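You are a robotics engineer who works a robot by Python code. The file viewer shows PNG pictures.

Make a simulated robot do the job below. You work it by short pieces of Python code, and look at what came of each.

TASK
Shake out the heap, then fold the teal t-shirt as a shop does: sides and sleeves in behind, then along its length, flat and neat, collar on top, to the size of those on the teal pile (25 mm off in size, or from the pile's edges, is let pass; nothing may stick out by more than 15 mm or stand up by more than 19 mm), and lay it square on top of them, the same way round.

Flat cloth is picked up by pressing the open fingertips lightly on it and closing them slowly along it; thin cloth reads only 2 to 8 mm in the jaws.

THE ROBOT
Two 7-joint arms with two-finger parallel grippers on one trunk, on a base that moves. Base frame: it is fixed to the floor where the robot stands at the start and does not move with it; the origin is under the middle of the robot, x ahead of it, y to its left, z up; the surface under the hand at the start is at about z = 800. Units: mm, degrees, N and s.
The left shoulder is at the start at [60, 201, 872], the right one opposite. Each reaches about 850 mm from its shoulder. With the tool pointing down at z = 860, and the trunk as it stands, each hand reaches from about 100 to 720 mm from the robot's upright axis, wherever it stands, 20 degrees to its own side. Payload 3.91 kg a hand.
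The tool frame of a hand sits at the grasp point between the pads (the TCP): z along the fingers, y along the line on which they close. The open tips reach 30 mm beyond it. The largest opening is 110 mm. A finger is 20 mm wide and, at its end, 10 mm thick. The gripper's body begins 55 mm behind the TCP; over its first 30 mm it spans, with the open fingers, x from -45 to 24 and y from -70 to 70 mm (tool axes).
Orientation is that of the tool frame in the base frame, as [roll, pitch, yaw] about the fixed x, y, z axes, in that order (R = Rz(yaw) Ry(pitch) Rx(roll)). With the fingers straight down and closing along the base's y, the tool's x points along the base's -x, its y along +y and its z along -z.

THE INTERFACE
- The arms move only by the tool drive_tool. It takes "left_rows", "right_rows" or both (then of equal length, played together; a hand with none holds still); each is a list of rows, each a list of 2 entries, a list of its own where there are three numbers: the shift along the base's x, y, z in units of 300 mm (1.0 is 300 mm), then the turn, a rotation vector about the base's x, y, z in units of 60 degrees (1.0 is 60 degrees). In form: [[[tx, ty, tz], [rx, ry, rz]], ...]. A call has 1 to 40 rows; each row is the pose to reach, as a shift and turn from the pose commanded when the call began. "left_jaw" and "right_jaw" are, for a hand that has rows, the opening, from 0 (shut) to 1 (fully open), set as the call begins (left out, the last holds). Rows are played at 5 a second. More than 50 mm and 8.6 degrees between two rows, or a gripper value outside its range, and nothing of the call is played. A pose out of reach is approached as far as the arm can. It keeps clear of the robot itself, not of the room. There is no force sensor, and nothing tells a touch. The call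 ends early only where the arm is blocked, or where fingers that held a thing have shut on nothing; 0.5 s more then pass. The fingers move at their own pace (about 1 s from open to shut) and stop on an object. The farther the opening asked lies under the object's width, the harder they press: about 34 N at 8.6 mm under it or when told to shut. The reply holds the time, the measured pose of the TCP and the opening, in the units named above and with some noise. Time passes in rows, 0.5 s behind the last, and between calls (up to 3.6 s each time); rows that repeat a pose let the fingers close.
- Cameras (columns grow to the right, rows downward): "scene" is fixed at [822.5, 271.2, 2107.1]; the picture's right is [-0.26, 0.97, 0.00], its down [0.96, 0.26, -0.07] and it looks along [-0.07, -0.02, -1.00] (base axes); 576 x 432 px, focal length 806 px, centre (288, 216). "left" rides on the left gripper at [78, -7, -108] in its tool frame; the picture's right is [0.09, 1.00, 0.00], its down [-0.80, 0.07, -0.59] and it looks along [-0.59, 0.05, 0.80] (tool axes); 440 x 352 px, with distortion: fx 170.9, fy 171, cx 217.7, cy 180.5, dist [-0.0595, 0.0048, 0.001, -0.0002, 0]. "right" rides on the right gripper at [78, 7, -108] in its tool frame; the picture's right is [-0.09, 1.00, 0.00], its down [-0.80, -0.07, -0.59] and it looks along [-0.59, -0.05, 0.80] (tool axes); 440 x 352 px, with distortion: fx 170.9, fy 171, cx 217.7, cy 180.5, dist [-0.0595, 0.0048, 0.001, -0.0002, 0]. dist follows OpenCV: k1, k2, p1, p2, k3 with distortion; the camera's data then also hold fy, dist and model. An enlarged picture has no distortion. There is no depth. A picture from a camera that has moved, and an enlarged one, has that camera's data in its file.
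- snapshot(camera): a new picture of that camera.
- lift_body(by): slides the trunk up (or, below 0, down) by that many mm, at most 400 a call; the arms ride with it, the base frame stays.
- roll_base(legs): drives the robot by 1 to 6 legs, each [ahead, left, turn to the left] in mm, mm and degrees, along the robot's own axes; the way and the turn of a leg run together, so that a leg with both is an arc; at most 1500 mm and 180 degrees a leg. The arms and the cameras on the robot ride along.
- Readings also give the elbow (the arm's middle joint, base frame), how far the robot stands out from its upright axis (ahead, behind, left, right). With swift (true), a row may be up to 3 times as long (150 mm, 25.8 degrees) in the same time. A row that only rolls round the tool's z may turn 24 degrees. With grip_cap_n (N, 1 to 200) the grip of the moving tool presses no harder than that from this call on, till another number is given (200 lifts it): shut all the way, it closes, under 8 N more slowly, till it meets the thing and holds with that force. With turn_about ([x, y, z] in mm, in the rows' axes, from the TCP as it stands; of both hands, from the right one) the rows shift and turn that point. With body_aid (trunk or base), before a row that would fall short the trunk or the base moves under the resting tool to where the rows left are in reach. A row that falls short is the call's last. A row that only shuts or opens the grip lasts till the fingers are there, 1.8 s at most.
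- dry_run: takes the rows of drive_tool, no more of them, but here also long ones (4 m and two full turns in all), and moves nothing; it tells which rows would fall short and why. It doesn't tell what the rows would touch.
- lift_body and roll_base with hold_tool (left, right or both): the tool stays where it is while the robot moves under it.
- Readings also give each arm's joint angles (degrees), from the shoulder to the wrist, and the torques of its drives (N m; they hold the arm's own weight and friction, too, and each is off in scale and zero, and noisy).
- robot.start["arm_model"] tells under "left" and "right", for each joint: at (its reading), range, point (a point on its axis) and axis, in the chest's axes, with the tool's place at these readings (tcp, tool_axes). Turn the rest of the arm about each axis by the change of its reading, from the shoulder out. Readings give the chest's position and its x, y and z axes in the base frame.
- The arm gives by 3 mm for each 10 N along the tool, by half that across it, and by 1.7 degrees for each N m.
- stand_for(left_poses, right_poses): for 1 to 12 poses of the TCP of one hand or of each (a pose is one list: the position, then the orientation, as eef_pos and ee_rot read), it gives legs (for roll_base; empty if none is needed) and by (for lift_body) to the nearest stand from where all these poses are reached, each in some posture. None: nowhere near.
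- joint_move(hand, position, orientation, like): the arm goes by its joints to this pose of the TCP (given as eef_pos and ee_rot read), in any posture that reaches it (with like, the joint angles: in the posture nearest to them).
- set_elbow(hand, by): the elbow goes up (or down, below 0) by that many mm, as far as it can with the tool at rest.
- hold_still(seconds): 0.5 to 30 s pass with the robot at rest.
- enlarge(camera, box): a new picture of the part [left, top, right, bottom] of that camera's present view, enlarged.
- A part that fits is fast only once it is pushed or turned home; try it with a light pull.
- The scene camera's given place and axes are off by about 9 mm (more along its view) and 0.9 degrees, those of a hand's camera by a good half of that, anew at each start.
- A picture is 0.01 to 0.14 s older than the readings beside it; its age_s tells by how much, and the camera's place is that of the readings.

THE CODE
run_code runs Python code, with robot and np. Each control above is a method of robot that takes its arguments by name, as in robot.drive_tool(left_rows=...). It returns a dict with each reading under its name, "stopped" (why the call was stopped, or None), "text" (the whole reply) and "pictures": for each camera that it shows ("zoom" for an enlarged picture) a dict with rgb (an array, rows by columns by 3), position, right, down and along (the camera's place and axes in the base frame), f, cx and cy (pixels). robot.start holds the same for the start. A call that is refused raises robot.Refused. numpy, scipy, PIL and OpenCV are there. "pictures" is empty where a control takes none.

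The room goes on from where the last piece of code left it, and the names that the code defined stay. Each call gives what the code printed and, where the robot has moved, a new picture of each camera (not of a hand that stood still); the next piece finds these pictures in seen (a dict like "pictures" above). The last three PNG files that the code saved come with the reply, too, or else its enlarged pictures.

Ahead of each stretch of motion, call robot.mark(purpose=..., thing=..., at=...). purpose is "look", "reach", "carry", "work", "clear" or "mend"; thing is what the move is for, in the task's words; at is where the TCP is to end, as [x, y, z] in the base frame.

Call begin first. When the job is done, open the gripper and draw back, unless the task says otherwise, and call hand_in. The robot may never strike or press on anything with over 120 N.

Request:
begin()

```text
The code runs in /workdir/runs/start0.
time: 0.0
left_eef_pos: [351.2, 274.0, 1108.9]
left_ee_rot: [179.8, -0.1, -179.9]
left_gripper_width: 110.0
left_joint angles: [-90.3, 15.4, -97.2, 69.6, -5.2, 109.8, -8.5]
left_joint torques: [-1.84, 2.45, 0.31, -5.88, 0.04, 0.04, -0.04]
left_elbow: [59.0, 229.0, 1209.0]
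right_eef_pos: [442.4, -51.9, 1073.7]
right_ee_rot: [180.0, 0.0, -180.0]
right_gripper_width: 110.0
right_joint angles: [-37.3, 28.7, -1.9, 54.7, -16.1, 107.8, 32.2]
right_joint torques: [-3.57, -9.83, 1.71, -6.56, -0.04, 0.01, 0.11]
right_elbow: [189.0, -210.0, 1184.0]
trunk travel left (down, up): [-316.0, 274.0]
robot x, y, heading: [-2.1, 3.7, 0.2]
stands out: [490.0, 290.0, 340.0, 300.0]
chest position: [1.2, 0.4, 871.6]
chest axes: [[1.0, 0.0, -0.0014], [0.0, 1.0, -0.0004], [0.0014, 0.0004, 1.0]]
at 0 s; pictures: scene, right, left
```

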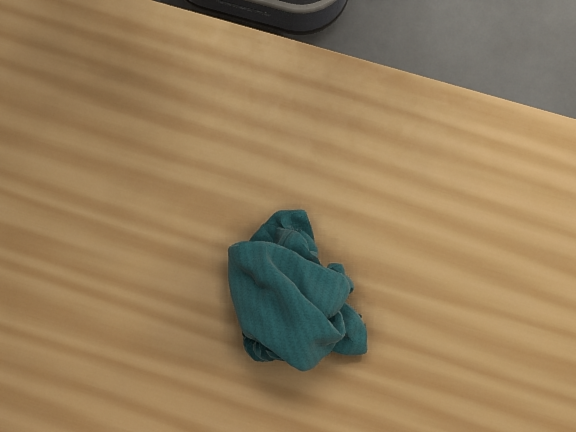

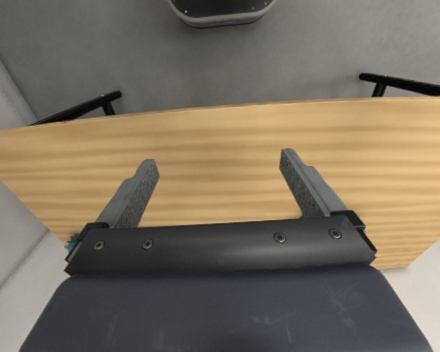

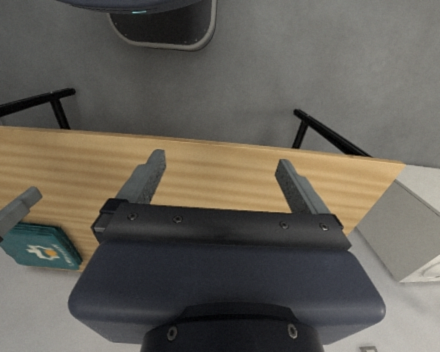

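```python
import numpy as np, cv2, json
from PIL import Image
s=robot.start
print(s.keys())
for k,v in s.items():
    if k not in('pictures','arm_model','text'): print(k,v)
for c,p in s['pictures'].items():
    print(c,{k:(v if k!='rgb' else v.shape) for k,v in p.items()})
print(s['arm_model'])
print([m for m in dir(robot) if not m.startswith('_')])
r=robot.enlarge(camera='scene',box=[200,190,400,390])
r=robot.enlarge(camera='left',box=[0,180,140,300])
r=robot.enlarge(camera='right',box=[0,180,140,300])
```

```text
dict_keys(['stopped', 'text', 'time', 'left_eef_pos', 'left_ee_rot', 'left_gripper_width', 'left_joint angles', 'left_joint torques', 'left_elbow', 'right_eef_pos', 'right_ee_rot', 'right_gripper_width', 'right_joint angles', 'right_joint torques', 'right_elbow', 'trunk travel left (down, up)', 'robot x, y, heading', 'stands out', 'chest position', 'chest axes', 'pictures', 'arm_model'])
stopped None
time 0.0
left_eef_pos [351.2, 274.0, 1108.9]
left_ee_rot [179.8, -0.1, -179.9]
left_gripper_width 110.0
left_joint angles [-90.3, 15.4, -97.2, 69.6, -5.2, 109.8, -8.5]
left_joint torques [-1.84, 2.45, 0.31, -5.88, 0.04, 0.04, -0.04]
left_elbow [59.0, 229.0, 1209.0]
right_eef_pos [442.4, -51.9, 1073.7]
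right_ee_rot [180.0, 0.0, -180.0]
right_gripper_width 110.0
right_joint angles [-37.3, 28.7, -1.9, 54.7, -16.1, 107.8, 32.2]
right_joint torques [-3.57, -9.83, 1.71, -6.56, -0.04, 0.01, 0.11]
right_elbow [189.0, -210.0, 1184.0]
trunk travel left (down, up) [-316.0, 274.0]
robot x, y, heading [-2.1, 3.7, 0.2]
stands out [490.0, 290.0, 340.0, 300.0]
chest position [1.2, 0.4, 871.6]
chest axes [[1.0, 0.0, -0.0014], [0.0, 1.0, -0.0004], [0.0014, 0.0004, 1.0]]
scene {'position': array([ 822.5,  271.2, 2107.1]), 'right': array([-0.2577,  0.9662,  0.    ]), 'down': array([ 0.9636,  0.257 , -0.0733]), 'along': array([-0.0708, -0.0189, -0.9973]), 'f': 806.1, 'cx': 288.0, 'cy': 216.0, 'age_s': 0.066, 'rgb': (432, 576, 3)}
right {'position': array([ 364.3,  -43.8, 1181.7]), 'right': array([ 0.0873,  0.9962, -0.0012]), 'down': array([ 0.8013, -0.0695,  0.5944]), 'along': array([ 0.592 , -0.0528, -0.8043]), 'f': 170.9, 'cx': 217.7, 'cy': 180.5, 'fy': 171.0, 'dist': array([-0.0595,  0.0048,  0.001 , -0.0002,  0.    ]), 'model': 'radial', 'age_s': 0.043, 'rgb': (352, 440, 3)}
left {'position': array([ 273.3,  265.8, 1217.4]), 'right': array([-0.0905,  0.9959,  0.0032]), 'down': array([0.8015, 0.0709, 0.5939]), 'along': array([ 0.5912,  0.0562, -0.8046]), 'f': 170.9, 'cx': 217.7, 'cy': 180.5, 'fy': 171.0, 'dist': array([-0.0595,  0.0048,  0.001 , -0.0002,  0.    ]), 'model': 'radial', 'age_s': 0.019, 'rgb': (352, 440, 3)}
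{'left': {'at': [-90.35, 15.35, -97.15, 69.6, -5.23, 109.83, -8.53], 'range': [[-129.0, 129.0], [-84.0, 118.0], [-147.0, 147.0], [2.0, 152.0], [-164.0, 164.0], [-115.0, 115.0], [-172.0, 172.0]], 'point': [[59.0, 145.9, -150.8], [58.8, 201.1, 0.4], [58.5, 209.3, 101.4], [57.8, 228.6, 337.3], [150.6, 242.5, 371.3], [347.8, 272.1, 443.7], [347.9, 272.5, 373.7]], 'axis': [[-0.0013, 0.3425, 0.9395], [1.0, -0.0057, 0.0035], [0.003, -0.0816, -0.9967], [-0.1186, 0.9896, -0.0813], [-0.9296, -0.1394, -0.3412], [-0.1499, 0.9887, 0.0044], [-0.0014, -0.0047, 1.0]], 'slides': [False, False, False, False, False, False, False], 'tcp': [348.1, 273.1, 238.7], 'tool_axes': [[-1.0, -0.0016, -0.0014], [-0.0017, 1.0, 0.0047], [0.0014, 0.0047, -1.0]]}, 'right': {'at': [-37.32, 28.75, -1.86, 54.73, -16.11, 107.78, 32.15], 'range': [[-129.0, 129.0], [-84.0, 118.0], [-147.0, 147.0], [2.0, 152.0], [-164.0, 164.0], [-115.0, 115.0], [-172.0, 172.0]], 'point': [[59.0, -146.5, -150.9], [58.8, -201.8, 0.2], [97.4, -204.5, 93.9], [187.6, -210.9, 312.6], [268.0, -160.3, 343.3], [438.9, -52.8, 408.5], [439.1, -52.8, 338.5]], 'axis': [[0.0013, 0.3433, -0.9392], [-0.6067, 0.7469, 0.2721], [0.3812, -0.0271, 0.9241], [-0.5837, 0.7681, 0.2633], [0.8055, 0.5067, 0.3074], [-0.5323, 0.8466, -0.0008], [0.0022, 0.0005, -1.0]], 'slides': [False, False, False, False, False, False, False], 'tcp': [439.4, -52.7, 203.5], 'tool_axes': [[-1.0, -0.0001, -0.0022], [-0.0001, 1.0, 0.0005], [0.0022, 0.0005, -1.0]]}}
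['Refused', 'start']
at 0 s; pictures: 002_zoom.png, 003_zoom.png, 004_zoom.png
```

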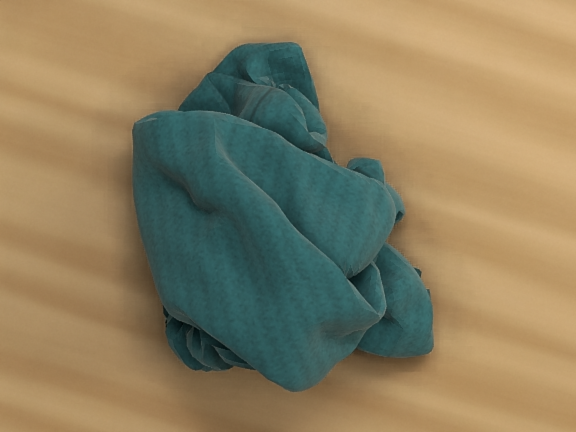

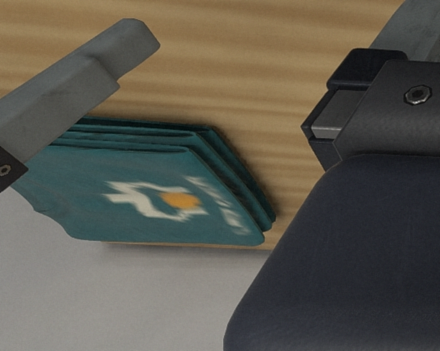

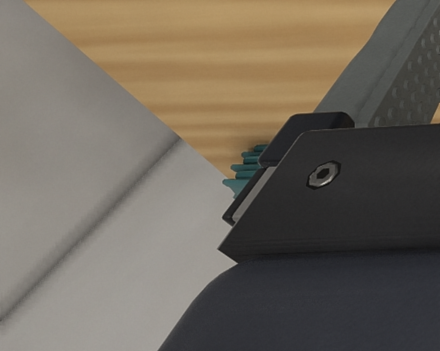

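```python
from scipy.spatial.transform import Rotation as Rot
def ray(p,u,v):
    u=np.atleast_1d(np.asarray(u,float)); v=np.atleast_1d(np.asarray(v,float))
    fx=p['f']; fy=p.get('fy',fx) or fx
    if p.get('dist') is not None:
        K=np.array([[fx,0,p['cx']],[0,fy,p['cy']],[0,0,1]])
        n=cv2.undistortPointsIter(np.stack([u,v],-1).reshape(-1,1,2),K,np.array(p['dist']),None,None,(cv2.TERM_CRITERIA_COUNT|cv2.TERM_CRITERIA_EPS,50,1e-9)).reshape(-1,2)
        x,y=n[:,0],n[:,1]
    else:
        x=(u-p['cx'])/fx; y=(v-p['cy'])/fy
    return x[:,None]*np.array(p['right'])+y[:,None]*np.array(p['down'])+np.array(p['along'])
def onz(p,u,v,z=800):
    d=ray(p,u,v); o=np.array(p['position']); t=(z-o[2])/d[:,2]
    return np.squeeze(o+t[:,None]*d)
def proj(p,P):
    P=np.asarray(P,float); sh=P.shape[:-1]; Q=P.reshape(-1,3)-np.array(p['position'])
    X=Q@np.array(p['right']);Y=Q@np.array(p['down']);Z=Q@np.array(p['along'])
    Zs=np.where(Z>1,Z,np.nan)
    x=X/Zs;y=Y/Zs
    fx=p['f']; fy=p.get('fy',fx) or fx
    if p.get('dist') is not None:
        k1,k2,p1,p2,k3=p['dist']; r2=x*x+y*y; r2=np.where(r2<6,r2,np.nan)
        a=1+k1*r2+k2*r2*r2+k3*r2**3
        x,y=x*a+2*p1*x*y+p2*(r2+2*x*x), y*a+p1*(r2+2*y*y)+2*p2*x*y
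    return np.stack([x*fx+p['cx'],y*fy+p['cy']],-1).reshape(sh+(2,))
def topmap(p,xr,yr,z=800,res=1.0,grid=50,name=None,marks=None):
    # picture: up = +x, left = +y (as the robot sees it)
    xs=np.arange(xr[1],xr[0],-res); ys=np.arange(yr[1],yr[0],-res)
    X,Y=np.meshgrid(xs,ys,indexing='ij')
    uv=proj(p,np.stack([X,Y,np.full_like(X,z)],-1))
    uv=np.nan_to_num(uv,nan=-100).astype(np.float32)
    im=cv2.remap(np.ascontiguousarray(p['rgb']),uv[...,0],uv[...,1],cv2.INTER_CUBIC)
    raw=im.copy()
    if grid:
        ov=im.copy()
        for x in range(int(np.ceil(xr[0]/grid))*grid,int(xr[1])+1,grid):
            r=int(round((xr[1]-x)/res)); cv2.line(ov,(0,r),(im.shape[1],r),(255,255,255),1)
        for y in range(int(np.ceil(yr[0]/grid))*grid,int(yr[1])+1,grid):
            c=int(round((yr[1]-y)/res)); cv2.line(ov,(c,0),(c,im.shape[0]),(255,255,255),1)
        im=cv2.addWeighted(ov,0.25,im,0.75,0)
        for x in range(int(np.ceil(xr[0]/grid))*grid,int(xr[1])+1,grid):
            r=int(round((xr[1]-x)/res)); cv2.putText(im,str(x),(2,r-2),0,0.38,(255,255,0),1)
        for y in range(int(np.ceil(yr[0]/grid))*grid,int(yr[1])+1,grid):
            c=int(round((yr[1]-y)/res)); cv2.putText(im,str(y),(c+2,11),0,0.38,(255,255,0),1)
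    if marks is not None:
        for m in marks:
            cv2.circle(im,(int(round((yr[1]-m[1])/res)),int(round((xr[1]-m[0])/res))),4,(255,0,0),1)
    if name: Image.fromarray(im).save(name)
    return raw
P0=robot.start['pictures']
print('edge',onz(P0['scene'],[160,360,575],[1,57,118]))
print('corners',onz(P0['scene'],[0,575,575,0],[0,0,431,431]))
print('heap',onz(P0['scene'],[290,228,305,367,245],[210,250,370,350,350],830))
print('left cam',onz(P0['left'],[0,200,402,340,82,20,60,80],[127,140,163,260,270,262,226,262]))
print('right cam',onz(P0['right'],[0,220,439,405,65],[129,103,97,268,243]))
topmap(P0['left'],(200,1400),(-1100,1100),res=2.2,grid=100,name='a.png')
topmap(P0['right'],(200,1400),(-1100,1100),res=2.2,grid=100,name='b.png')
topmap(P0['scene'],(200,1400),(-1100,1100),res=2.2,grid=100,name='c.png')
```

```text
edge [[438.97537761 -50.80355631 800.        ]
 [444.95764657 293.4199409  800.        ]
 [452.61182515 659.81275581 800.        ]]
corners [[ 505.72748023 -307.66069605  800.        ]
 [ 259.96540884  613.78017853  800.        ]
 [ 943.91949036  777.20999838  800.        ]
 [1180.20937702 -108.71661584  800.        ]]
heap [[721.77811401 247.60473813 830.        ]
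 [808.48847184 169.10163163 830.        ]
 [958.70160115 335.06678622 830.        ]
 [903.62624341 421.12959597 830.        ]
 [952.96752565 236.13329443 830.        ]]
left cam [[ 452.6842992  -302.7920759   800.        ]
 [ 454.10314706  237.45400484  800.        ]
 [ 463.98064592  846.75541585  800.        ]
 [1014.26089909  944.6774767   800.        ]
 [1239.27441761 -378.51167095  800.        ]
 [1218.99105394 -723.08411732  800.        ]
 [ 862.18656555 -317.91496804  800.        ]
 [1150.38385199 -352.52782449  800.        ]]
right cam [[ 438.80386368 -594.01604158  800.        ]
 [ 443.99767915  -46.3620768   800.        ]
 [ 456.17422135  443.37497173  800.        ]
 [1289.10798962  850.15848845  800.        ]
 [ 908.95056252 -723.74366421  800.        ]]
at 0 s; pictures: a.png, b.png, c.png
```

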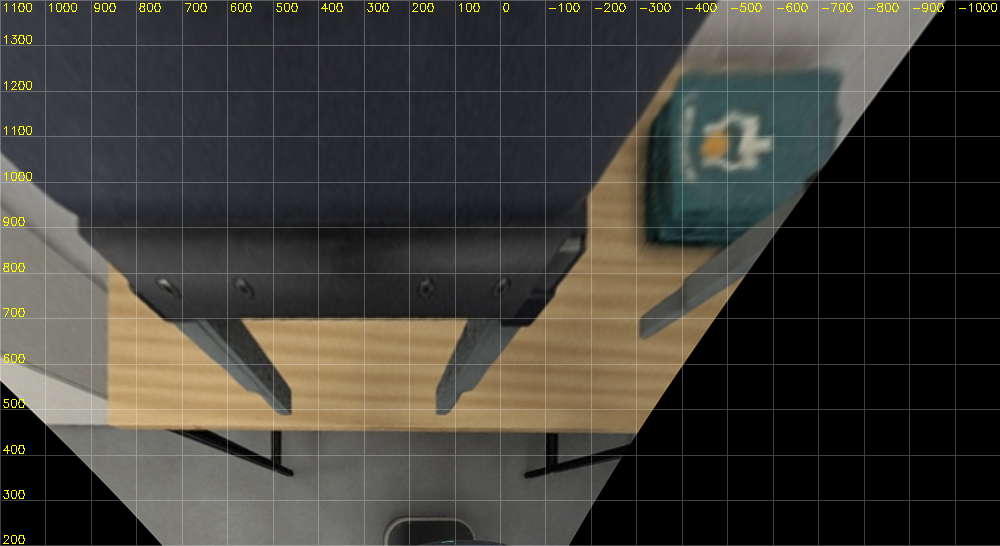

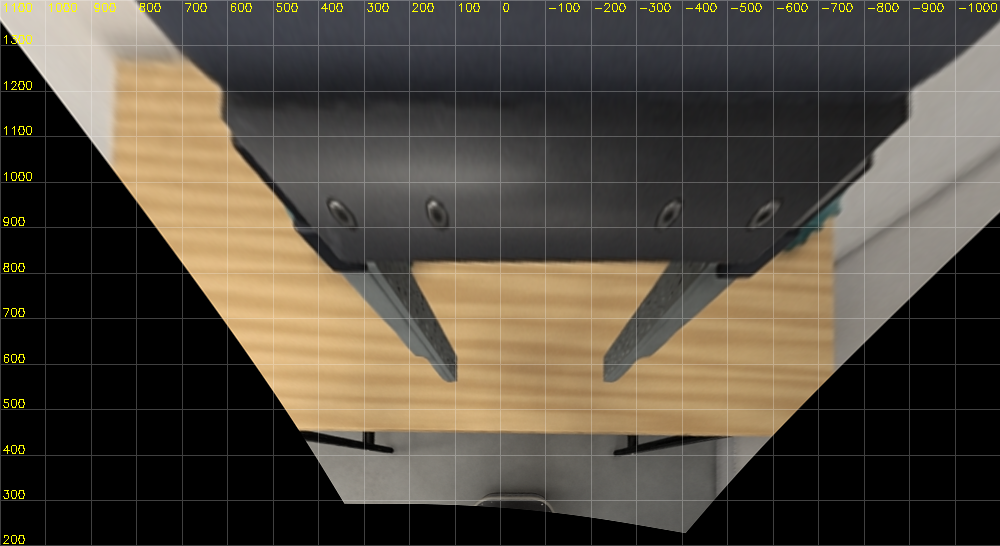

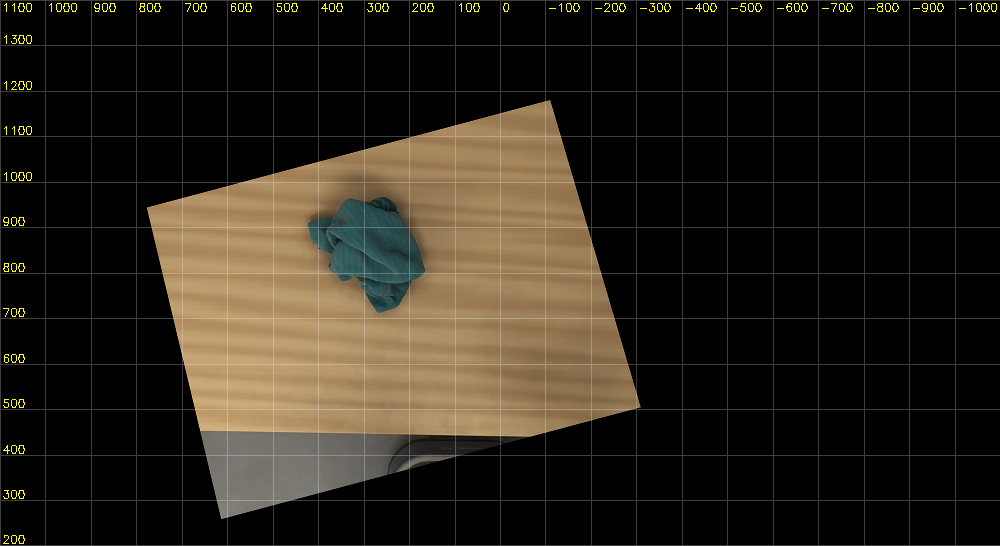

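```python
z1=robot.enlarge(camera='scene',box=[240,200,340,275])
z2=robot.enlarge(camera='scene',box=[295,255,385,365])
z3=robot.enlarge(camera='scene',box=[220,305,320,380])
print(onz(P0['right'],[222,170,278],[27,0,0],0),onz(P0['right'],[222,170,278],[20,0,0],200))
print('wall',onz(P0['right'],[0,45,0,40],[62,122,120,230],0))
print('legs',onz(P0['right'],[120,361,439,30],[94,77,92,125],20),onz(P0['left'],[75,296,370],[92,112,155],20))
```

```text
[[ 221.92169943   -9.53269781    0.        ]
 [  84.79037503 -261.94220448    0.        ]
 [ 130.30713233  281.25923893    0.        ]] [[ 221.23234918  -13.44657525  200.        ]
 [ 132.09673451 -225.02213941  200.        ]
 [ 169.9098856   226.24371233  200.        ]]
wall [[  201.59579275 -1388.73924346     0.        ]
 [  596.71140247 -1326.21468514     0.        ]
 [  532.16745572 -1688.15250579     0.        ]
 [ 1782.80637786 -2313.21580639     0.        ]]
legs [[  488.2866531   -675.76959828    20.        ]
 [  509.75901665   822.22255786    20.        ]
 [  611.52099289  1418.08343514    20.        ]
 [  597.26735164 -1440.01959776    20.        ]] [[ 515.20406736 -649.16296106   20.        ]
 [ 524.51450024  831.24044778   20.        ]
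 [ 780.84210889 1576.36530249   20.        ]]
at 0 s; pictures: 005_zoom.png, 006_zoom.png, 007_zoom.png
```

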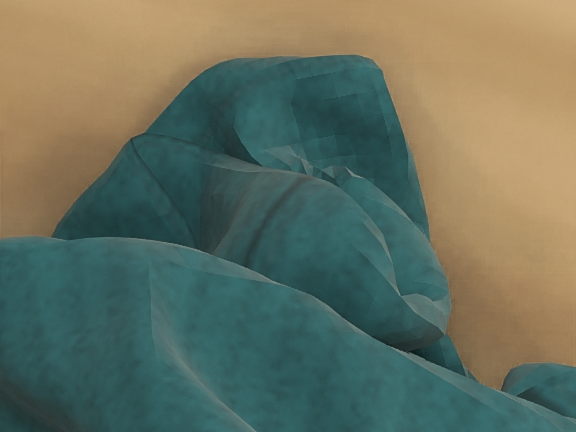

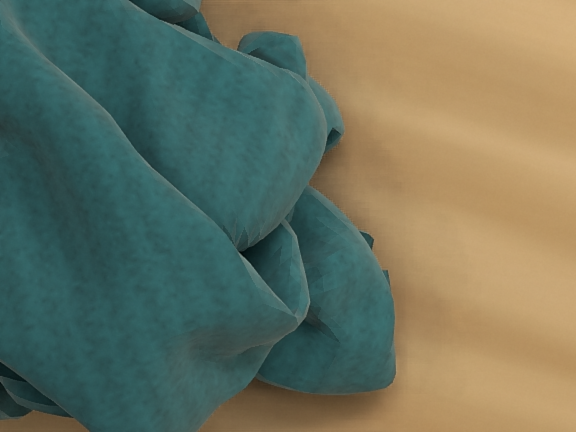

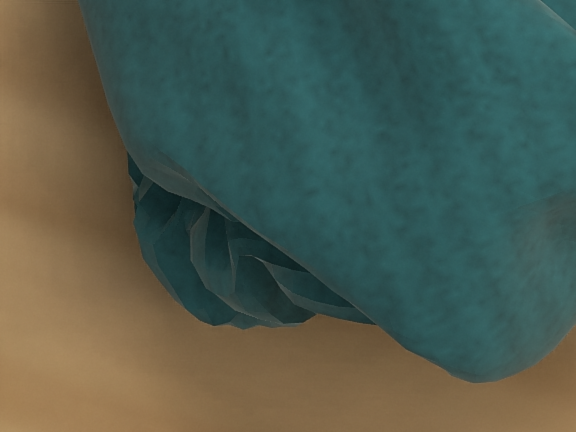

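```python
z1=robot.enlarge(camera='left',box=[20,0,240,110])
z2=robot.enlarge(camera='right',box=[140,0,300,60])
z3=robot.enlarge(camera='left',box=[0,205,100,285])
for z in (700,800,900,1000): print(z,onz(P0['left'],[60,90,110,140,180,205],[2,9,12,11,6,1],z).round())
```

```text
700 [[ 182. -101.  700.]
 [ 193.  -33.  700.]
 [ 197.   13.  700.]
 [ 193.   83.  700.]
 [ 178.  174.  700.]
 [ 165.  230.  700.]]
800 [[199. -30. 800.]
 [209.  25. 800.]
 [212.  62. 800.]
 [208. 119. 800.]
 [197. 192. 800.]
 [186. 237. 800.]]
900 [[217.  41. 900.]
 [224.  83. 900.]
 [227. 111. 900.]
 [224. 154. 900.]
 [215. 210. 900.]
 [207. 244. 900.]]
1000 [[ 235.  112. 1000.]
 [ 240.  140. 1000.]
 [ 241.  160. 1000.]
 [ 239.  189. 1000.]
 [ 233.  227. 1000.]
 [ 228.  251. 1000.]]
at 0 s; pictures: 008_zoom.png, 009_zoom.png, 010_zoom.png
```

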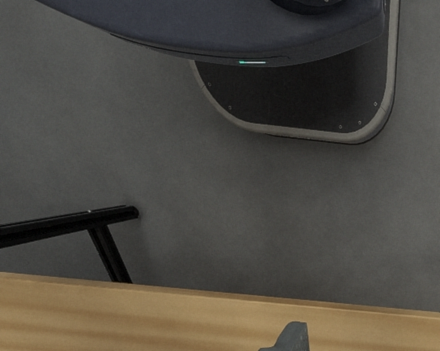

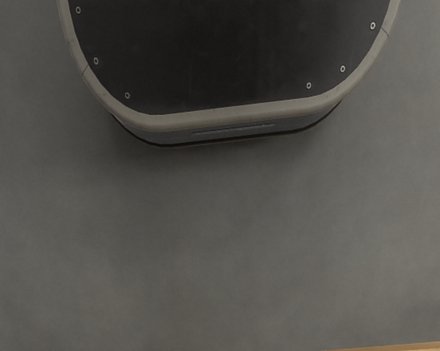

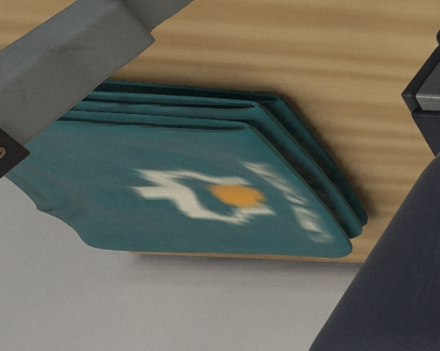

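```python
from scipy.interpolate import PchipInterpolator
from scipy.spatial.transform import Slerp
ST={'r':robot.start}
def RR(e): return Rot.from_euler('xyz',e,degrees=True)
def meas(h,r=None):
    r=r or ST['r']; return np.array(r[h+'_eef_pos'],float),RR(r[h+'_ee_rot'])
CMD={h:meas(h) for h in('left','right')}
def show(r):
    print('t',r['time'],'stopped',r['stopped'],'base',r['robot x, y, heading'],'chest z',r['chest position'][2],'out',r['stands out'])
    for h in('left','right'):
        print(' ',h,r[h+'_eef_pos'],r[h+'_ee_rot'],'w',r[h+'_gripper_width'],'q',r[h+'_joint angles'],'tq',r[h+'_joint torques'],'elb',r[h+'_elbow'],'err',(np.array(r[h+'_eef_pos'])-CMD[h][0]).round(1))
def sync(r):
    ST['r']=r
    for h in('left','right'): CMD[h]=meas(h,r)
robot.mark(purpose='reach',thing='the heap (teal t-shirt)',at=[590,200,1074])
r=robot.roll_base(legs=[[150,245,0]]); sync(r); show(r); print(r['text'])
```

```text
t 2.0 stopped None base [154.0, 244.1, -0.8] chest z 871.6 out [490.0, 290.0, 340.0, 300.0]
  left [506.4, 513.3, 1109.6] [179.8, -0.1, 179.5] w 110.0 q [-90.4, 15.4, -97.1, 69.5, -5.2, 110.0, -8.5] tq [-1.25, 1.35, 0.36, -5.74, -0.05, -0.06, -0.08] elb [215.0, 472.0, 1209.0] err [0. 0. 0.]
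  right [594.5, 186.5, 1074.1] [180.0, 0.0, 179.5] w 110.0 q [-37.3, 28.7, -1.9, 54.8, -16.1, 107.9, 32.1] tq [-3.78, -8.83, 1.98, -6.52, 0.03, 0.02, 0.12] elb [340.0, 31.0, 1184.0] err [0. 0. 0.]
time: 2.0
left_eef_pos: [506.4, 513.3, 1109.6]
left_ee_rot: [179.8, -0.1, 179.5]
left_gripper_width: 110.0
left_joint angles: [-90.4, 15.4, -97.1, 69.5, -5.2, 110.0, -8.5]
left_joint torques: [-1.25, 1.35, 0.36, -5.74, -0.05, -0.06, -0.08]
left_elbow: [215.0, 472.0, 1209.0]
right_eef_pos: [594.5, 186.5, 1074.1]
right_ee_rot: [180.0, 0.0, 179.5]
right_gripper_width: 110.0
right_joint angles: [-37.3, 28.7, -1.9, 54.8, -16.1, 107.9, 32.1]
right_joint torques: [-3.78, -8.83, 1.98, -6.52, 0.03, 0.02, 0.12]
right_elbow: [340.0, 31.0, 1184.0]
trunk travel left (down, up): [-316.0, 274.0]
robot x, y, heading: [154.0, 244.1, -0.8]
stands out: [490.0, 290.0, 340.0, 300.0]
chest position: [154.3, 243.4, 871.6]
chest axes: [[1.0, -0.009, -0.0012], [0.009, 1.0, 0.0001], [0.0012, -0.0002, 1.0]]
at 2 s; pictures: scene, right, left
```

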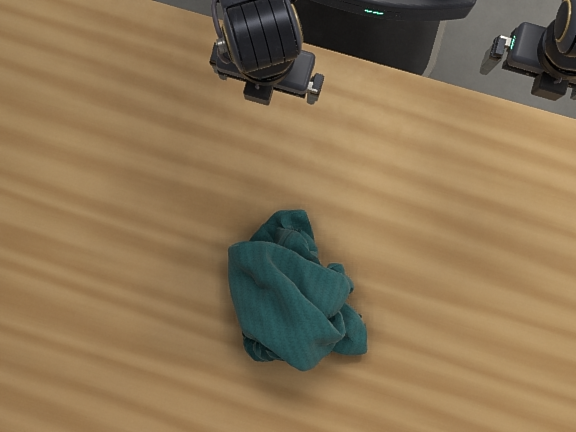

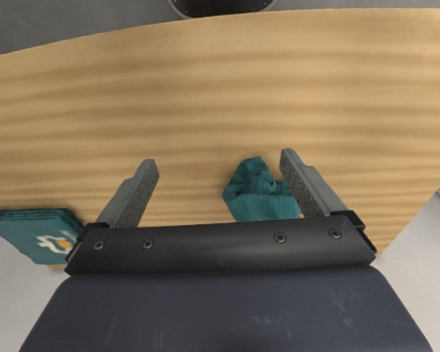

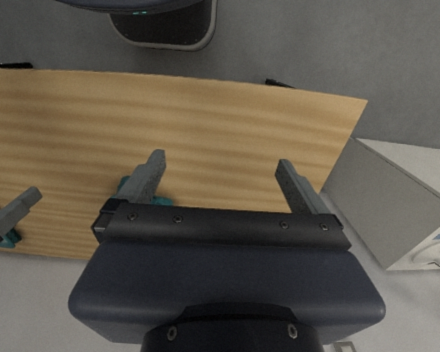

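```python
def tri(obs):
    A=np.zeros((3,3));b=np.zeros(3);L=[]
    for p,u,v in obs:
        d=ray(p,u,v)[0]; d/=np.linalg.norm(d); o=np.array(p['position']); M=np.eye(3)-np.outer(d,d); A+=M;b+=M@o;L.append((M,o))
    X=np.linalg.solve(A,b); return X.round(1),[round(float(np.linalg.norm(M@(X-o))),1) for M,o in L]
P1=dict(seen)
print('light',tri([(P1['scene'],374,12),(P1['left'],140,13)]))
def zoom(cam,box): return robot.enlarge(camera=cam,box=[int(b) for b in box])['pictures']['zoom']
zA=zoom('right',[0,195,100,275]); zB=zoom('right',[215,145,315,225]); zC=zoom('scene',[280,0,500,165])
print({k:v for k,v in zA.items() if k!='rgb'})
```

```text
light (array([332.7, 305.3, 669.2]), [13.5, 13.5])
{'position': array([ 516.5,  195.4, 1182.2]), 'right': array([ 9.650e-02,  9.954e-01, -9.000e-04]), 'down': array([ 0.8007, -0.077 ,  0.5942]), 'along': array([ 0.5913, -0.058 , -0.8044]), 'f': 602.2, 'cx': 866.6, 'cy': -38.1, 'age_s': 0.053}
at 2 s; pictures: 013_zoom.png, 014_zoom.png, 015_zoom.png
```

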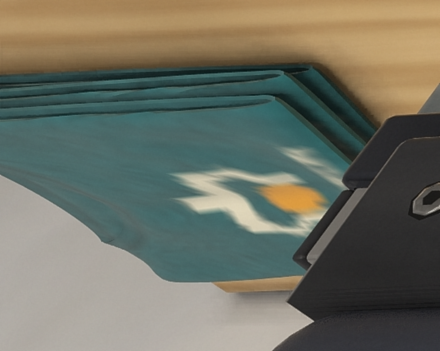

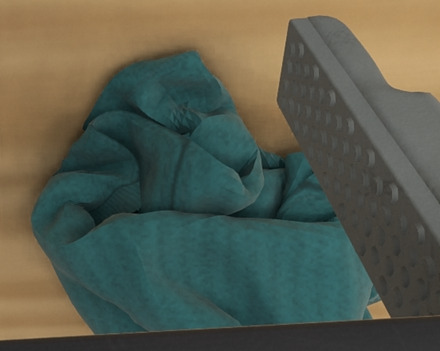

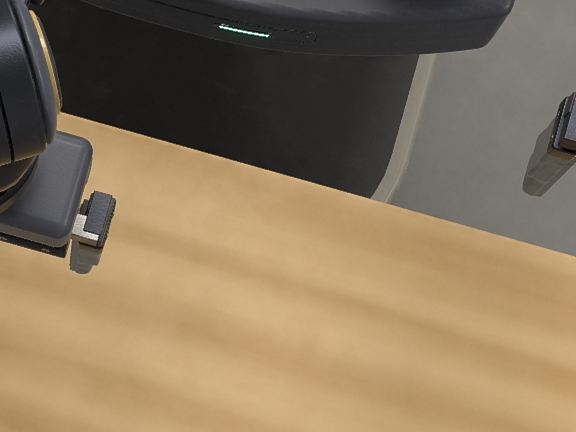

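```python
zL0=z3['pictures']['zoom']
print('pile near+y',tri([(zL0,248,127),(zA,276,97)]))
print('pile far-y',tri([(zL0,90,246),(zA,163,280)]))
print('notch',tri([(zL0,40,210),(zA,105,243)]))
print('orange',tri([(zL0,237,195),(zA,293,198)]))
print('base corner',onz(zL0,278,93),onz(zA,315,64))
for z in (840,855,870):
    print(z,onz(zL0,[248,350,90,40],[127,250,246,210],z).round(),onz(zA,[276,163,105,0],[97,280,243,120],z).round())
zS=zoom('scene',[240,200,336,272]); zB=zoom('right',[218,150,293,210])
```

```text
pile near+y (array([ 827.3, -285.2,  869.8]), [5.1, 5.1])
pile far-y (array([1048.8, -548.8,  888.5]), [4.7, 4.7])
notch (array([1009.4, -594.8,  869.8]), [4.9, 4.9])
orange (array([ 946.5, -350.3,  875.7]), [5.3, 5.3])
base corner [ 863.15520658 -320.41104015  800.        ] [ 863.80497461 -339.05542652  800.        ]
840 [[ 867. -322.  840.]
 [1134. -327.  840.]
 [1151. -655.  840.]
 [1062. -655.  840.]] [[ 862. -341.  840.]
 [1147. -687.  840.]
 [1065. -685.  840.]
 [ 867. -603.  840.]]
855 [[ 844. -299.  855.]
 [1100. -304.  855.]
 [1116. -618.  855.]
 [1030. -618.  855.]] [[ 847. -318.  855.]
 [1119. -648.  855.]
 [1041. -646.  855.]
 [ 852. -568.  855.]]
870 [[ 820. -275.  870.]
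 [1066. -280.  870.]
 [1081. -582.  870.]
 [ 999. -582.  870.]] [[ 832. -294.  870.]
 [1092. -609.  870.]
 [1017. -608.  870.]
 [ 836. -533.  870.]]
at 2 s; pictures: 016_zoom.png, 017_zoom.png
```

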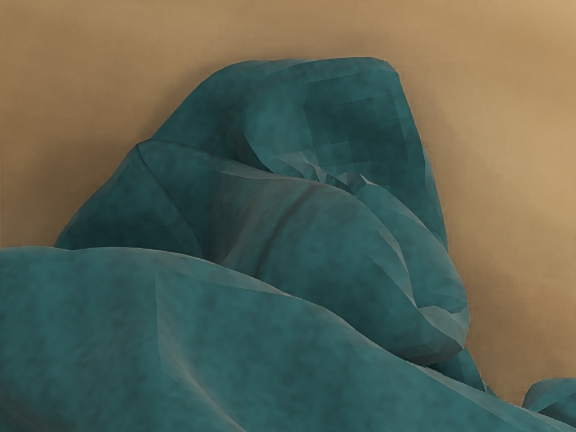

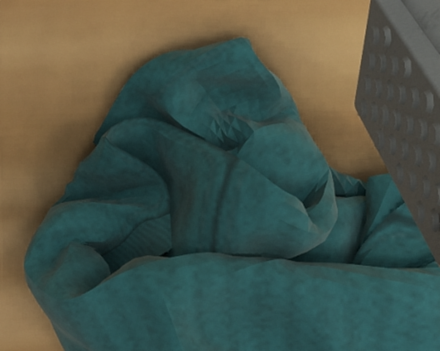

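```python
print('junction',tri([(zS,320,183),(zB,238,150)]))
print('j2',tri([(zS,138,143),(zB,96,143)]))
print('tip',tri([(zS,385,60),(zB,247,38)]))
print('seam low',tri([(zS,262,268),(zB,215,235)]))
print('sleeve pt',tri([(zS,418,308),(zB,303,203)]))
print('left corner',tri([(P1['scene'],229,249),(zB,25,245)]))

DOWN=RR([180,0,180])
def ori(yaw=0,tilt=0,tdir=0):
    """tool down, turned by yaw about z; then fingers leaned by tilt (deg) towards the horizontal direction tdir (deg from +x)"""
    ax=np.array([np.sin(np.radians(tdir)),-np.cos(np.radians(tdir)),0])
    return Rot.from_rotvec(ax*np.radians(tilt))*Rot.from_euler('z',yaw,degrees=True)*DOWN
def tip2tcp(tip,R): return np.array(tip,float)-R.apply([0,0,30])
def sample(h,wps,ts,N):
    P=[CMD[h][0]]+[np.array(w[0],float) for w in wps]
    Rs=[CMD[h][1]]
    for w in wps: Rs.append(w[1] if w[1] is not None else Rs[-1])
    f=PchipInterpolator(ts,np.array(P)); sl=Slerp(ts,Rot.concatenate(Rs))
    t=np.linspace(0,ts[-1],N+1)[1:]; t[-1]=ts[-1]
    return f(t),sl(t)
def plan(left=None,right=None,step=40,astep=7):
    W={h:w for h,w in(('left',left),('right',right)) if w}
    n=max(len(w) for w in W.values())
    for h in W:
        W[h]=list(W[h])+[(W[h][-1][0],None)]*(n-len(W[h]))
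    steps=np.broadcast_to(step,(n,))
    dur=np.zeros(n)
    for h,w in W.items():
        p,R=CMD[h]
        for i,(q,Q) in enumerate(w):
            Q=Q if Q is not None else R
            dur[i]=max(dur[i],np.linalg.norm(np.array(q)-p)/steps[i],np.degrees((Q*R.inv()).magnitude())/astep,0.5); p,R=np.array(q,float),Q
    ts=np.r_[0,np.cumsum(dur)]; N=int(np.ceil(ts[-1]))
    while True:
        out={h:sample(h,w,ts,N) for h,w in W.items()}; ok=True
        for h,(P,Rs) in out.items():
            PP=np.vstack([CMD[h][0],P]); RRs=Rot.concatenate([CMD[h][1],Rs])
            if np.linalg.norm(np.diff(PP,axis=0),axis=1).max()>49 or np.degrees((RRs[1:]*RRs[:-1].inv()).magnitude()).max()>8.4: ok=False
        if ok: return out
        N+=1
def torows(h,P,Rs):
    p0,R0=CMD[h]
    return [[((P[i]-p0)/300).tolist(),(np.degrees((Rs[i]*R0.inv()).as_rotvec())/60).tolist()] for i in range(len(P))]
def dry(left=None,right=None,**k):
    out=plan(left,right,**k); N=len(next(iter(out.values()))[0]); idx=np.unique(np.linspace(0,N-1,min(N,40)).round().astype(int))
    r=robot.dry_run(**{h+'_rows':torows(h,P[idx],Rs[idx]) for h,(P,Rs) in out.items()}); print(N,'rows:',r['text']); return r
def play(out,lj=None,rj=None,quiet=False,**kw):
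    N=len(next(iter(out.values()))[0]); i=0
    while i<N:
        j=min(N,i+40); a=dict(kw)
        for h,(P,Rs) in out.items():
            a[h+'_rows']=torows(h,P[i:j],Rs[i:j])
            jw=lj if h=='left' else rj
            if jw is not None: a[h+'_jaw']=float(jw)
        r=robot.drive_tool(**a); ST['r']=r
        for h,(P,Rs) in out.items(): CMD[h]=(P[j-1].copy(),Rs[j-1])
        if r['stopped'] or any(np.linalg.norm(meas(h)[0]-CMD[h][0])>12 for h in out):
            print('STOPPED/short:',r['text']); show(r); sync(r); raise RuntimeError('stopped')
        i=j
    if not quiet: show(r)
    return r
def go(left=None,right=None,lj=None,rj=None,step=40,astep=7,quiet=False,**kw):
    return play(plan(left,right,step,astep),lj,rj,quiet,**kw)
def jaws(lj=None,rj=None,n=1,quiet=False,**kw):
    out={h:(np.array([CMD[h][0]]*n),Rot.concatenate([CMD[h][1]]*n)) for h,j in(('left',lj),('right',rj)) if j is not None}
    return play(out,lj,rj,quiet,**kw)
print(ori(0,30,0).apply([0,0,1]),ori(90,0).apply([0,1,0]))
```

```text
junction (array([752.2, 265.2, 856.2]), [4.1, 4.1])
j2 (array([754.5, 212.8, 838.5]), [0.5, 0.5])
tip (array([715. , 272.5, 831.9]), [3.3, 3.3])
seam low (array([778.7, 255.1, 875.9]), [2.4, 2.4])
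sleeve pt (array([777.9, 295.1, 860.3]), [1.1, 1.1])
left corner (array([806.5, 175. , 840.4]), [4.0, 4.0])
[ 5.00000000e-01  1.22464680e-16 -8.66025404e-01] [-1.00000000e+00  2.22044605e-16  1.22464680e-16]
at 2 s; pictures: none, as the robot has not moved
```

```python
robot.mark(purpose='reach',thing="the t-shirt's shoulder in the heap",at=[752,263,860])
r=robot.lift_body(by=260); sync(r); show(r)
zA2=zoom('right',[0,150,120,246])
L=[((700,300,1100),ori(0,5)),((748,263,965),ori(0,0))]
R=[((540,40,1290),ori(30,25,30)),((500,-20,1260),ori(55,55,55))]
dry(L,R)
```

```text
t 5.7 stopped None base [154.0, 244.0, -0.8] chest z 1131.5 out [500.0, 290.0, 340.0, 300.0]
  left [507.6, 514.0, 1368.5] [179.8, -0.1, 179.6] w 110.0 q [-90.2, 15.3, -96.9, 69.6, -5.3, 109.9, -8.4] tq [-1.96, 2.09, 0.23, -6.05, 0.06, 0.12, -0.06] elb [215.0, 472.0, 1469.0] err [0. 0. 0.]
  right [595.8, 186.9, 1333.0] [180.0, -0.1, 179.5] w 110.0 q [-37.2, 28.7, -1.8, 54.8, -16.2, 107.8, 32.1] tq [-3.61, -9.69, 1.7, -6.61, -0.06, 0.05, 0.05] elb [341.0, 31.0, 1444.0] err [0. 0. 0.]
16 rows: every row is in reach
at 6 s; pictures: scene, right, left, 019_zoom.png
```

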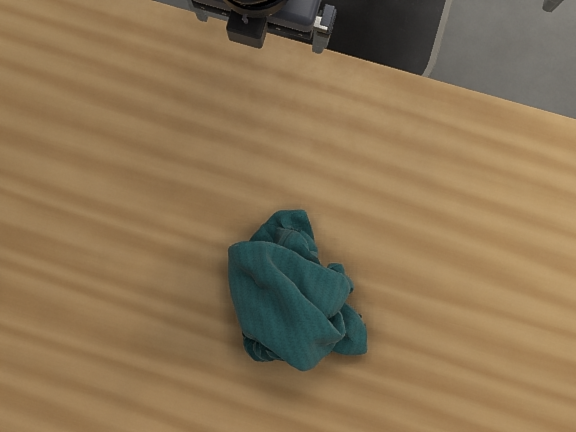

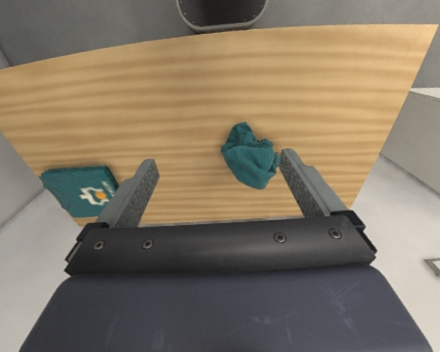

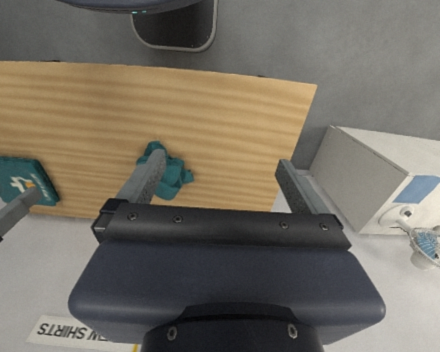

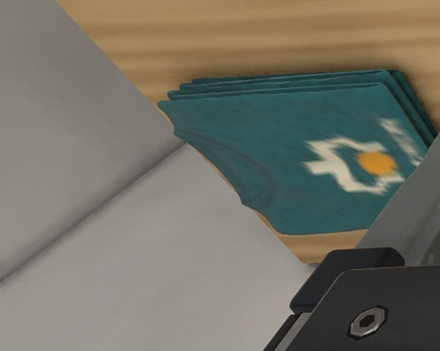

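```python
P2=dict(seen)
print('near+y',tri([(zA2,383,82),(zA,276,97)]))
print('far-y',tri([(zA2,280,234),(zA,163,280)]))
print('notch',tri([(zA2,243,203),(zA,105,243)]))
print('orange',tri([(zA2,376,163),(zA,293,198)]))
print('base',tri([(zA2,400,70),(zA,315,64)]))
for z in (840,850): print(z,onz(zA2,[383,158,175,243,280],[82,102,133,203,234],z).round())
print('far edge',onz(P2['right'],[100,240,300],[222,219,215]),onz(P2['left'],[20,90],[214,217]))
zP=zoom('right',[35,155,125,227]); zW=zoom('left',[20,270,150,352])
robot.mark(purpose='reach',thing="the t-shirt's shoulder in the heap",at=[752,263,860])
r=go(L,R,lj=0.55)
zG=zoom('left',[150,110,290,222])
```

```text
near+y (array([ 847.8, -321.9,  852.9]), [1.2, 1.2])
far-y (array([1115.5, -642.6,  857. ]), [0.2, 0.2])
notch (array([1052.1, -668.9,  846.8]), [2.6, 2.6])
orange (array([ 985.6, -405.5,  852.1]), [1.9, 1.9])
base (array([ 854.9, -326.6,  809.2]), [0.7, 0.7])
840 [[ 854. -334.  840.]
 [ 856. -666.  840.]
 [ 910. -683.  840.]
 [1056. -680.  840.]
 [1133. -667.  840.]]
850 [[ 848. -325.  850.]
 [ 850. -652.  850.]
 [ 903. -669.  850.]
 [1047. -666.  850.]
 [1123. -653.  850.]]
far edge [[1224.80354954 -572.91779037  800.        ]
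 [1267.35010372  247.76663872  800.        ]
 [1269.48988599  582.75699246  800.        ]] [[1285.9820785  -675.74989478  800.        ]
 [1261.43179366 -200.9481773   800.        ]]
t 10.1 stopped None base [154.0, 244.0, -0.8] chest z 1131.7 out [640.0, 290.0, 300.0, 460.0]
  left [746.0, 262.4, 966.7] [-179.9, -0.2, 179.8] w 60.8 q [-41.0, 73.5, -51.9, 60.7, 33.1, 67.0, 1.9] tq [-5.55, -17.34, -3.09, -4.95, 0.04, 0.03, -0.03] elb [458.0, 275.0, 1295.0] err [-2.  -0.6  1.7]
  right [498.0, -20.6, 1261.5] [179.8, 55.1, -125.3] w 110.0 q [-34.4, -25.8, -40.5, 111.0, 14.7, 63.1, -71.7] tq [0.06, 4.21, 4.04, -5.85, 0.74, -0.34, 0.06] elb [88.0, -140.0, 1389.0] err [-2.  -0.6  1.5]
at 10 s; pictures: scene, right, left, 022_zoom.png, 023_zoom.png, 025_zoom.png
```

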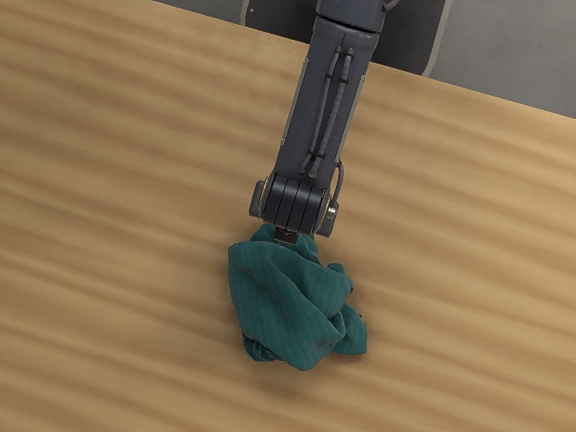

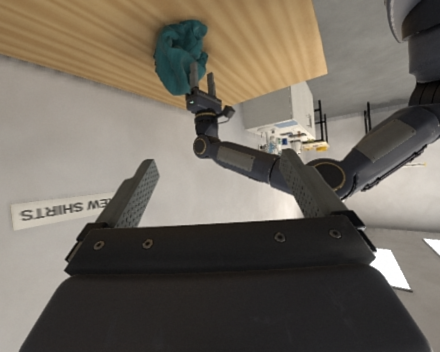

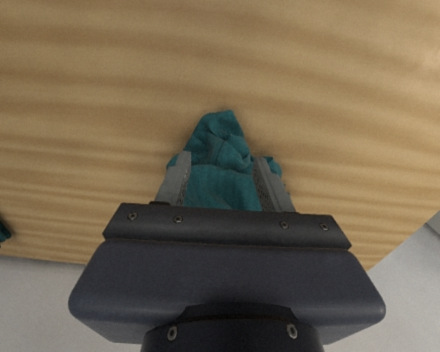

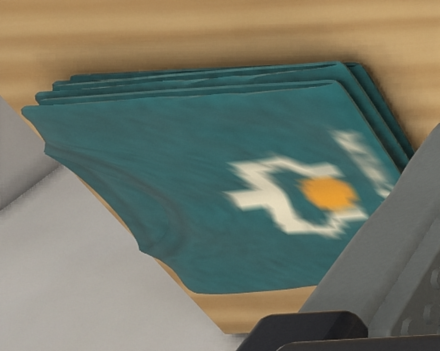

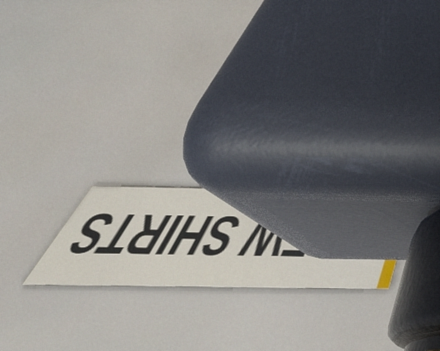

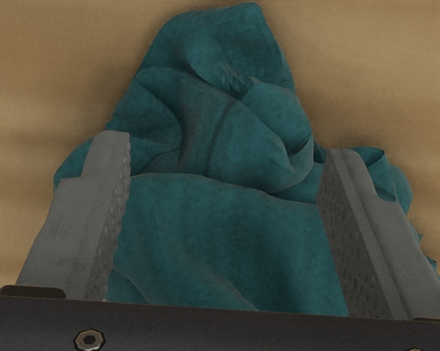

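```python
sync(ST['r']); P3=dict(seen)
print(P3['right']['position'],P3['left']['position'])
print('junction',tri([(zG,238,99),(zB,238,150)]),tri([(zG,238,99),(zS,320,183)]))
print('j2',tri([(zG,139,70),(zB,96,143)]))
zT=zoom('right',[310,0,440,130]); zU=zoom('right',[140,10,250,125])
```

```text
[ 415.3 -124.5 1259.5] [ 668.4  255.3 1075.3]
junction (array([775.3, 276.8, 822.4]), [0.1, 0.1]) (array([753.5, 266.9, 876.6]), [5.5, 5.5])
j2 (array([774.1, 219.6, 805. ]), [5.5, 5.5])
at 10 s; pictures: 027_zoom.png, 028_zoom.png
```

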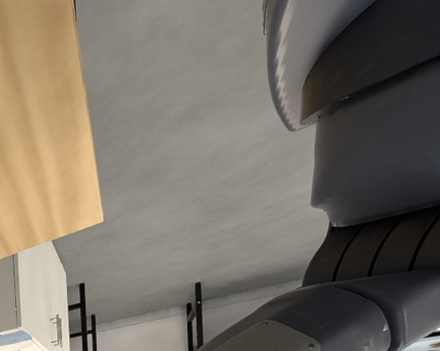

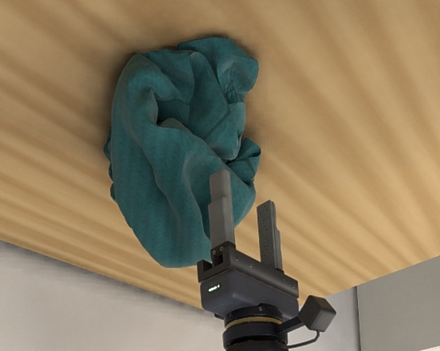

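```python
robot.mark(purpose='reach',thing="the t-shirt's shoulder in the heap",at=[764,270,853])
r=go([((762,269,900),ori()),((764,270,853),ori())],lj=0.46,step=[35,20])
r=jaws(lj=0)
zG2=zoom('left',[150,110,290,222])
```

```text
t 11.4 stopped None base [154.0, 244.0, -0.8] chest z 1131.3 out [660.0, 290.0, 300.0, 460.0]
  left [763.9, 269.8, 852.8] [179.8, 0.1, -179.7] w 50.8 q [-33.5, 85.5, -48.8, 54.4, 36.1, 58.7, 1.5] tq [-5.72, -18.11, -2.53, -4.59, 0.13, -0.04, -0.04] elb [494.0, 276.0, 1220.0] err [-0.1 -0.2 -0.2]
  right [498.3, -20.5, 1261.4] [179.8, 55.1, -125.3] w 110.0 q [-34.4, -25.8, -40.4, 110.9, 14.7, 63.2, -71.7] tq [0.17, 4.05, 3.75, -6.15, 0.74, -0.28, 0.07] elb [88.0, -140.0, 1389.0] err [ 0.3  0.1 -0.1]
t 16.6 stopped None base [154.0, 244.0, -0.8] chest z 1131.3 out [660.0, 290.0, 300.0, 460.0]
  left [764.1, 269.9, 852.8] [179.8, 0.1, -179.7] w 4.5 q [-33.4, 85.5, -48.8, 54.3, 35.9, 58.7, 1.6] tq [-5.91, -18.78, -2.78, -4.37, 0.04, 0.06, -0.05] elb [495.0, 276.0, 1220.0] err [ 0.1 -0.1 -0.2]
  right [498.3, -20.6, 1261.4] [179.8, 55.1, -125.3] w 110.0 q [-34.4, -25.8, -40.5, 110.9, 14.7, 63.2, -71.7] tq [-0.03, 4.43, 3.84, -6.19, 0.74, -0.28, 0.08] elb [88.0, -140.0, 1389.0] err [ 0.3  0.  -0.1]
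at 17 s; pictures: scene, left, 031_zoom.png
```

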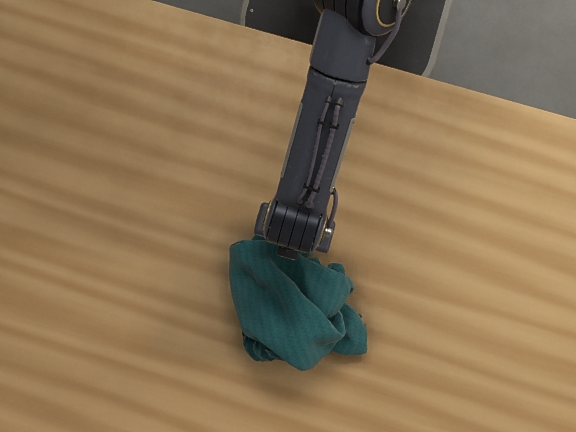

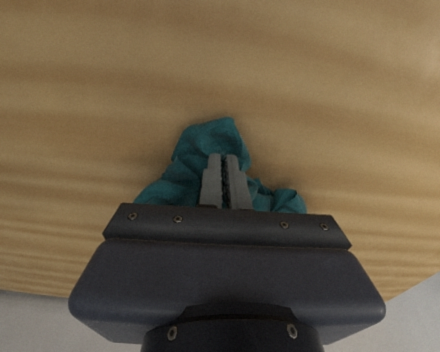

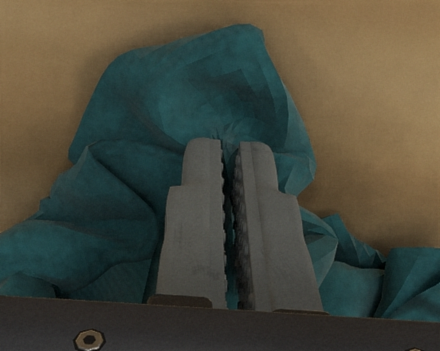

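```python
L=[((755,280,1100),ori(0,15)),((720,310,1400),ori(0,50)),((690,330,1600),ori(0,75))]
d=dry(L,step=45)
if 'every row' in d['text']:
    robot.mark(purpose='work',thing='shake out the heap',at=[690,330,1600])
    r=go(L,step=45)
    p=robot.snapshot(camera='right')['pictures']['right']; Image.fromarray(p['rgb'][::-1,::-1]).resize((880,704),Image.BICUBIC).save('a.png')
```

```text
17 rows: every row is in reach
t 21.1 stopped None base [154.0, 244.0, -0.8] chest z 1131.5 out [570.0, 290.0, 290.0, 460.0]
  left [689.8, 329.4, 1599.2] [-179.7, 75.1, -179.6] w 4.0 q [-79.9, 35.8, -89.7, 45.4, 13.9, 54.1, 5.7] tq [-2.93, -6.34, -2.22, -6.09, -0.11, -1.39, -0.06] elb [249.0, 355.0, 1456.0] err [-0.2 -0.6 -0.8]
  right [498.1, -20.4, 1261.5] [179.8, 55.1, -125.3] w 110.0 q [-34.5, -25.7, -40.7, 110.8, 14.8, 63.2, -71.8] tq [-0.23, 4.26, 3.93, -6.27, 0.73, -0.24, 0.07] elb [89.0, -140.0, 1389.0] err [0.1 0.2 0. ]
at 21 s; pictures: scene, left, a.png
```

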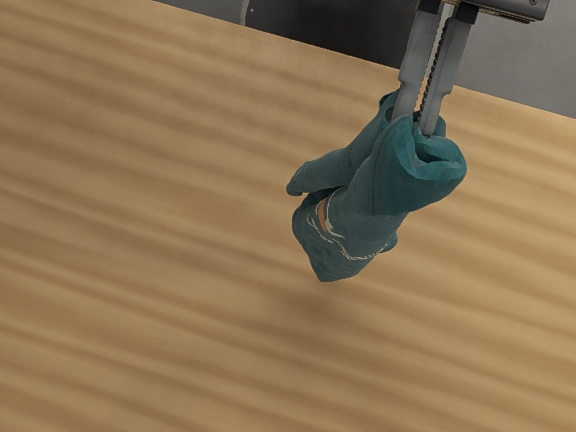

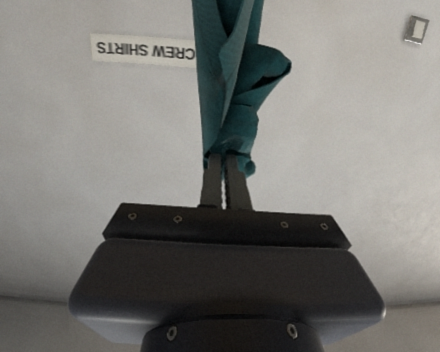

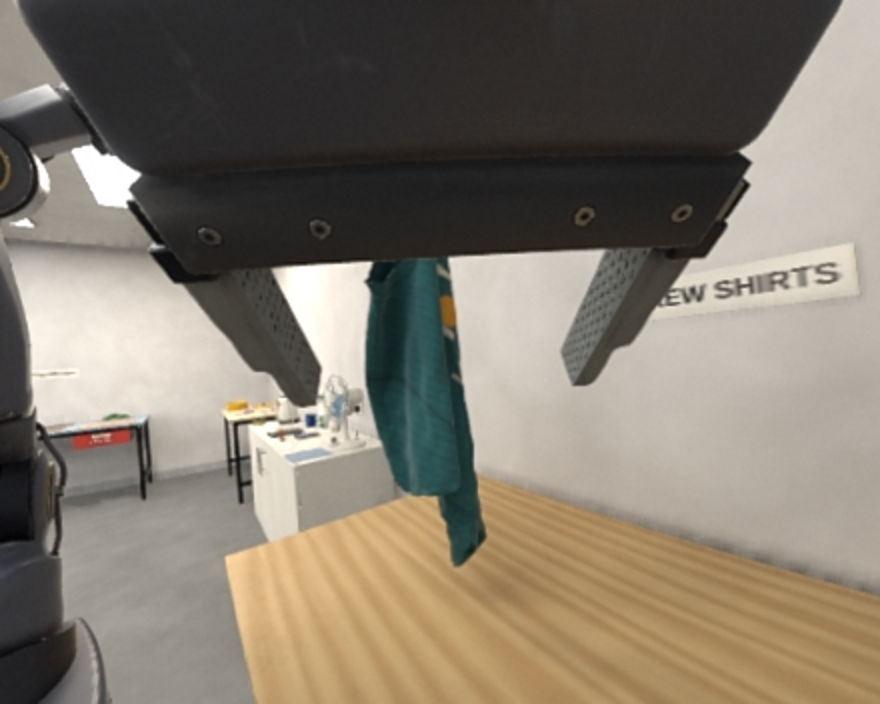

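```python
def up(p,name,s=2,marks=None):
    im=np.ascontiguousarray(p['rgb']); im=cv2.resize(im,None,fx=s,fy=s,interpolation=cv2.INTER_CUBIC)
    g=(255*(im/255.)**0.7).astype(np.uint8)
    if marks is not None:
        for uv in proj(p,np.array(marks,float)):
            if np.isfinite(uv).all(): cv2.circle(g,(int((uv[0]+.5)*s),int((uv[1]+.5)*s)),4,(255,0,0),1)
    Image.fromarray(g).save(name)
zR=zoom('right',[150,100,310,228]); zSc=zoom('scene',[270,70,490,290]); zLf=zoom('left',[130,0,350,176])
up(zR,'a.png');up(zSc,'b.png',1.5);up(zLf,'c.png')
```

```text
at 25 s; pictures: a.png, b.png, c.png
```

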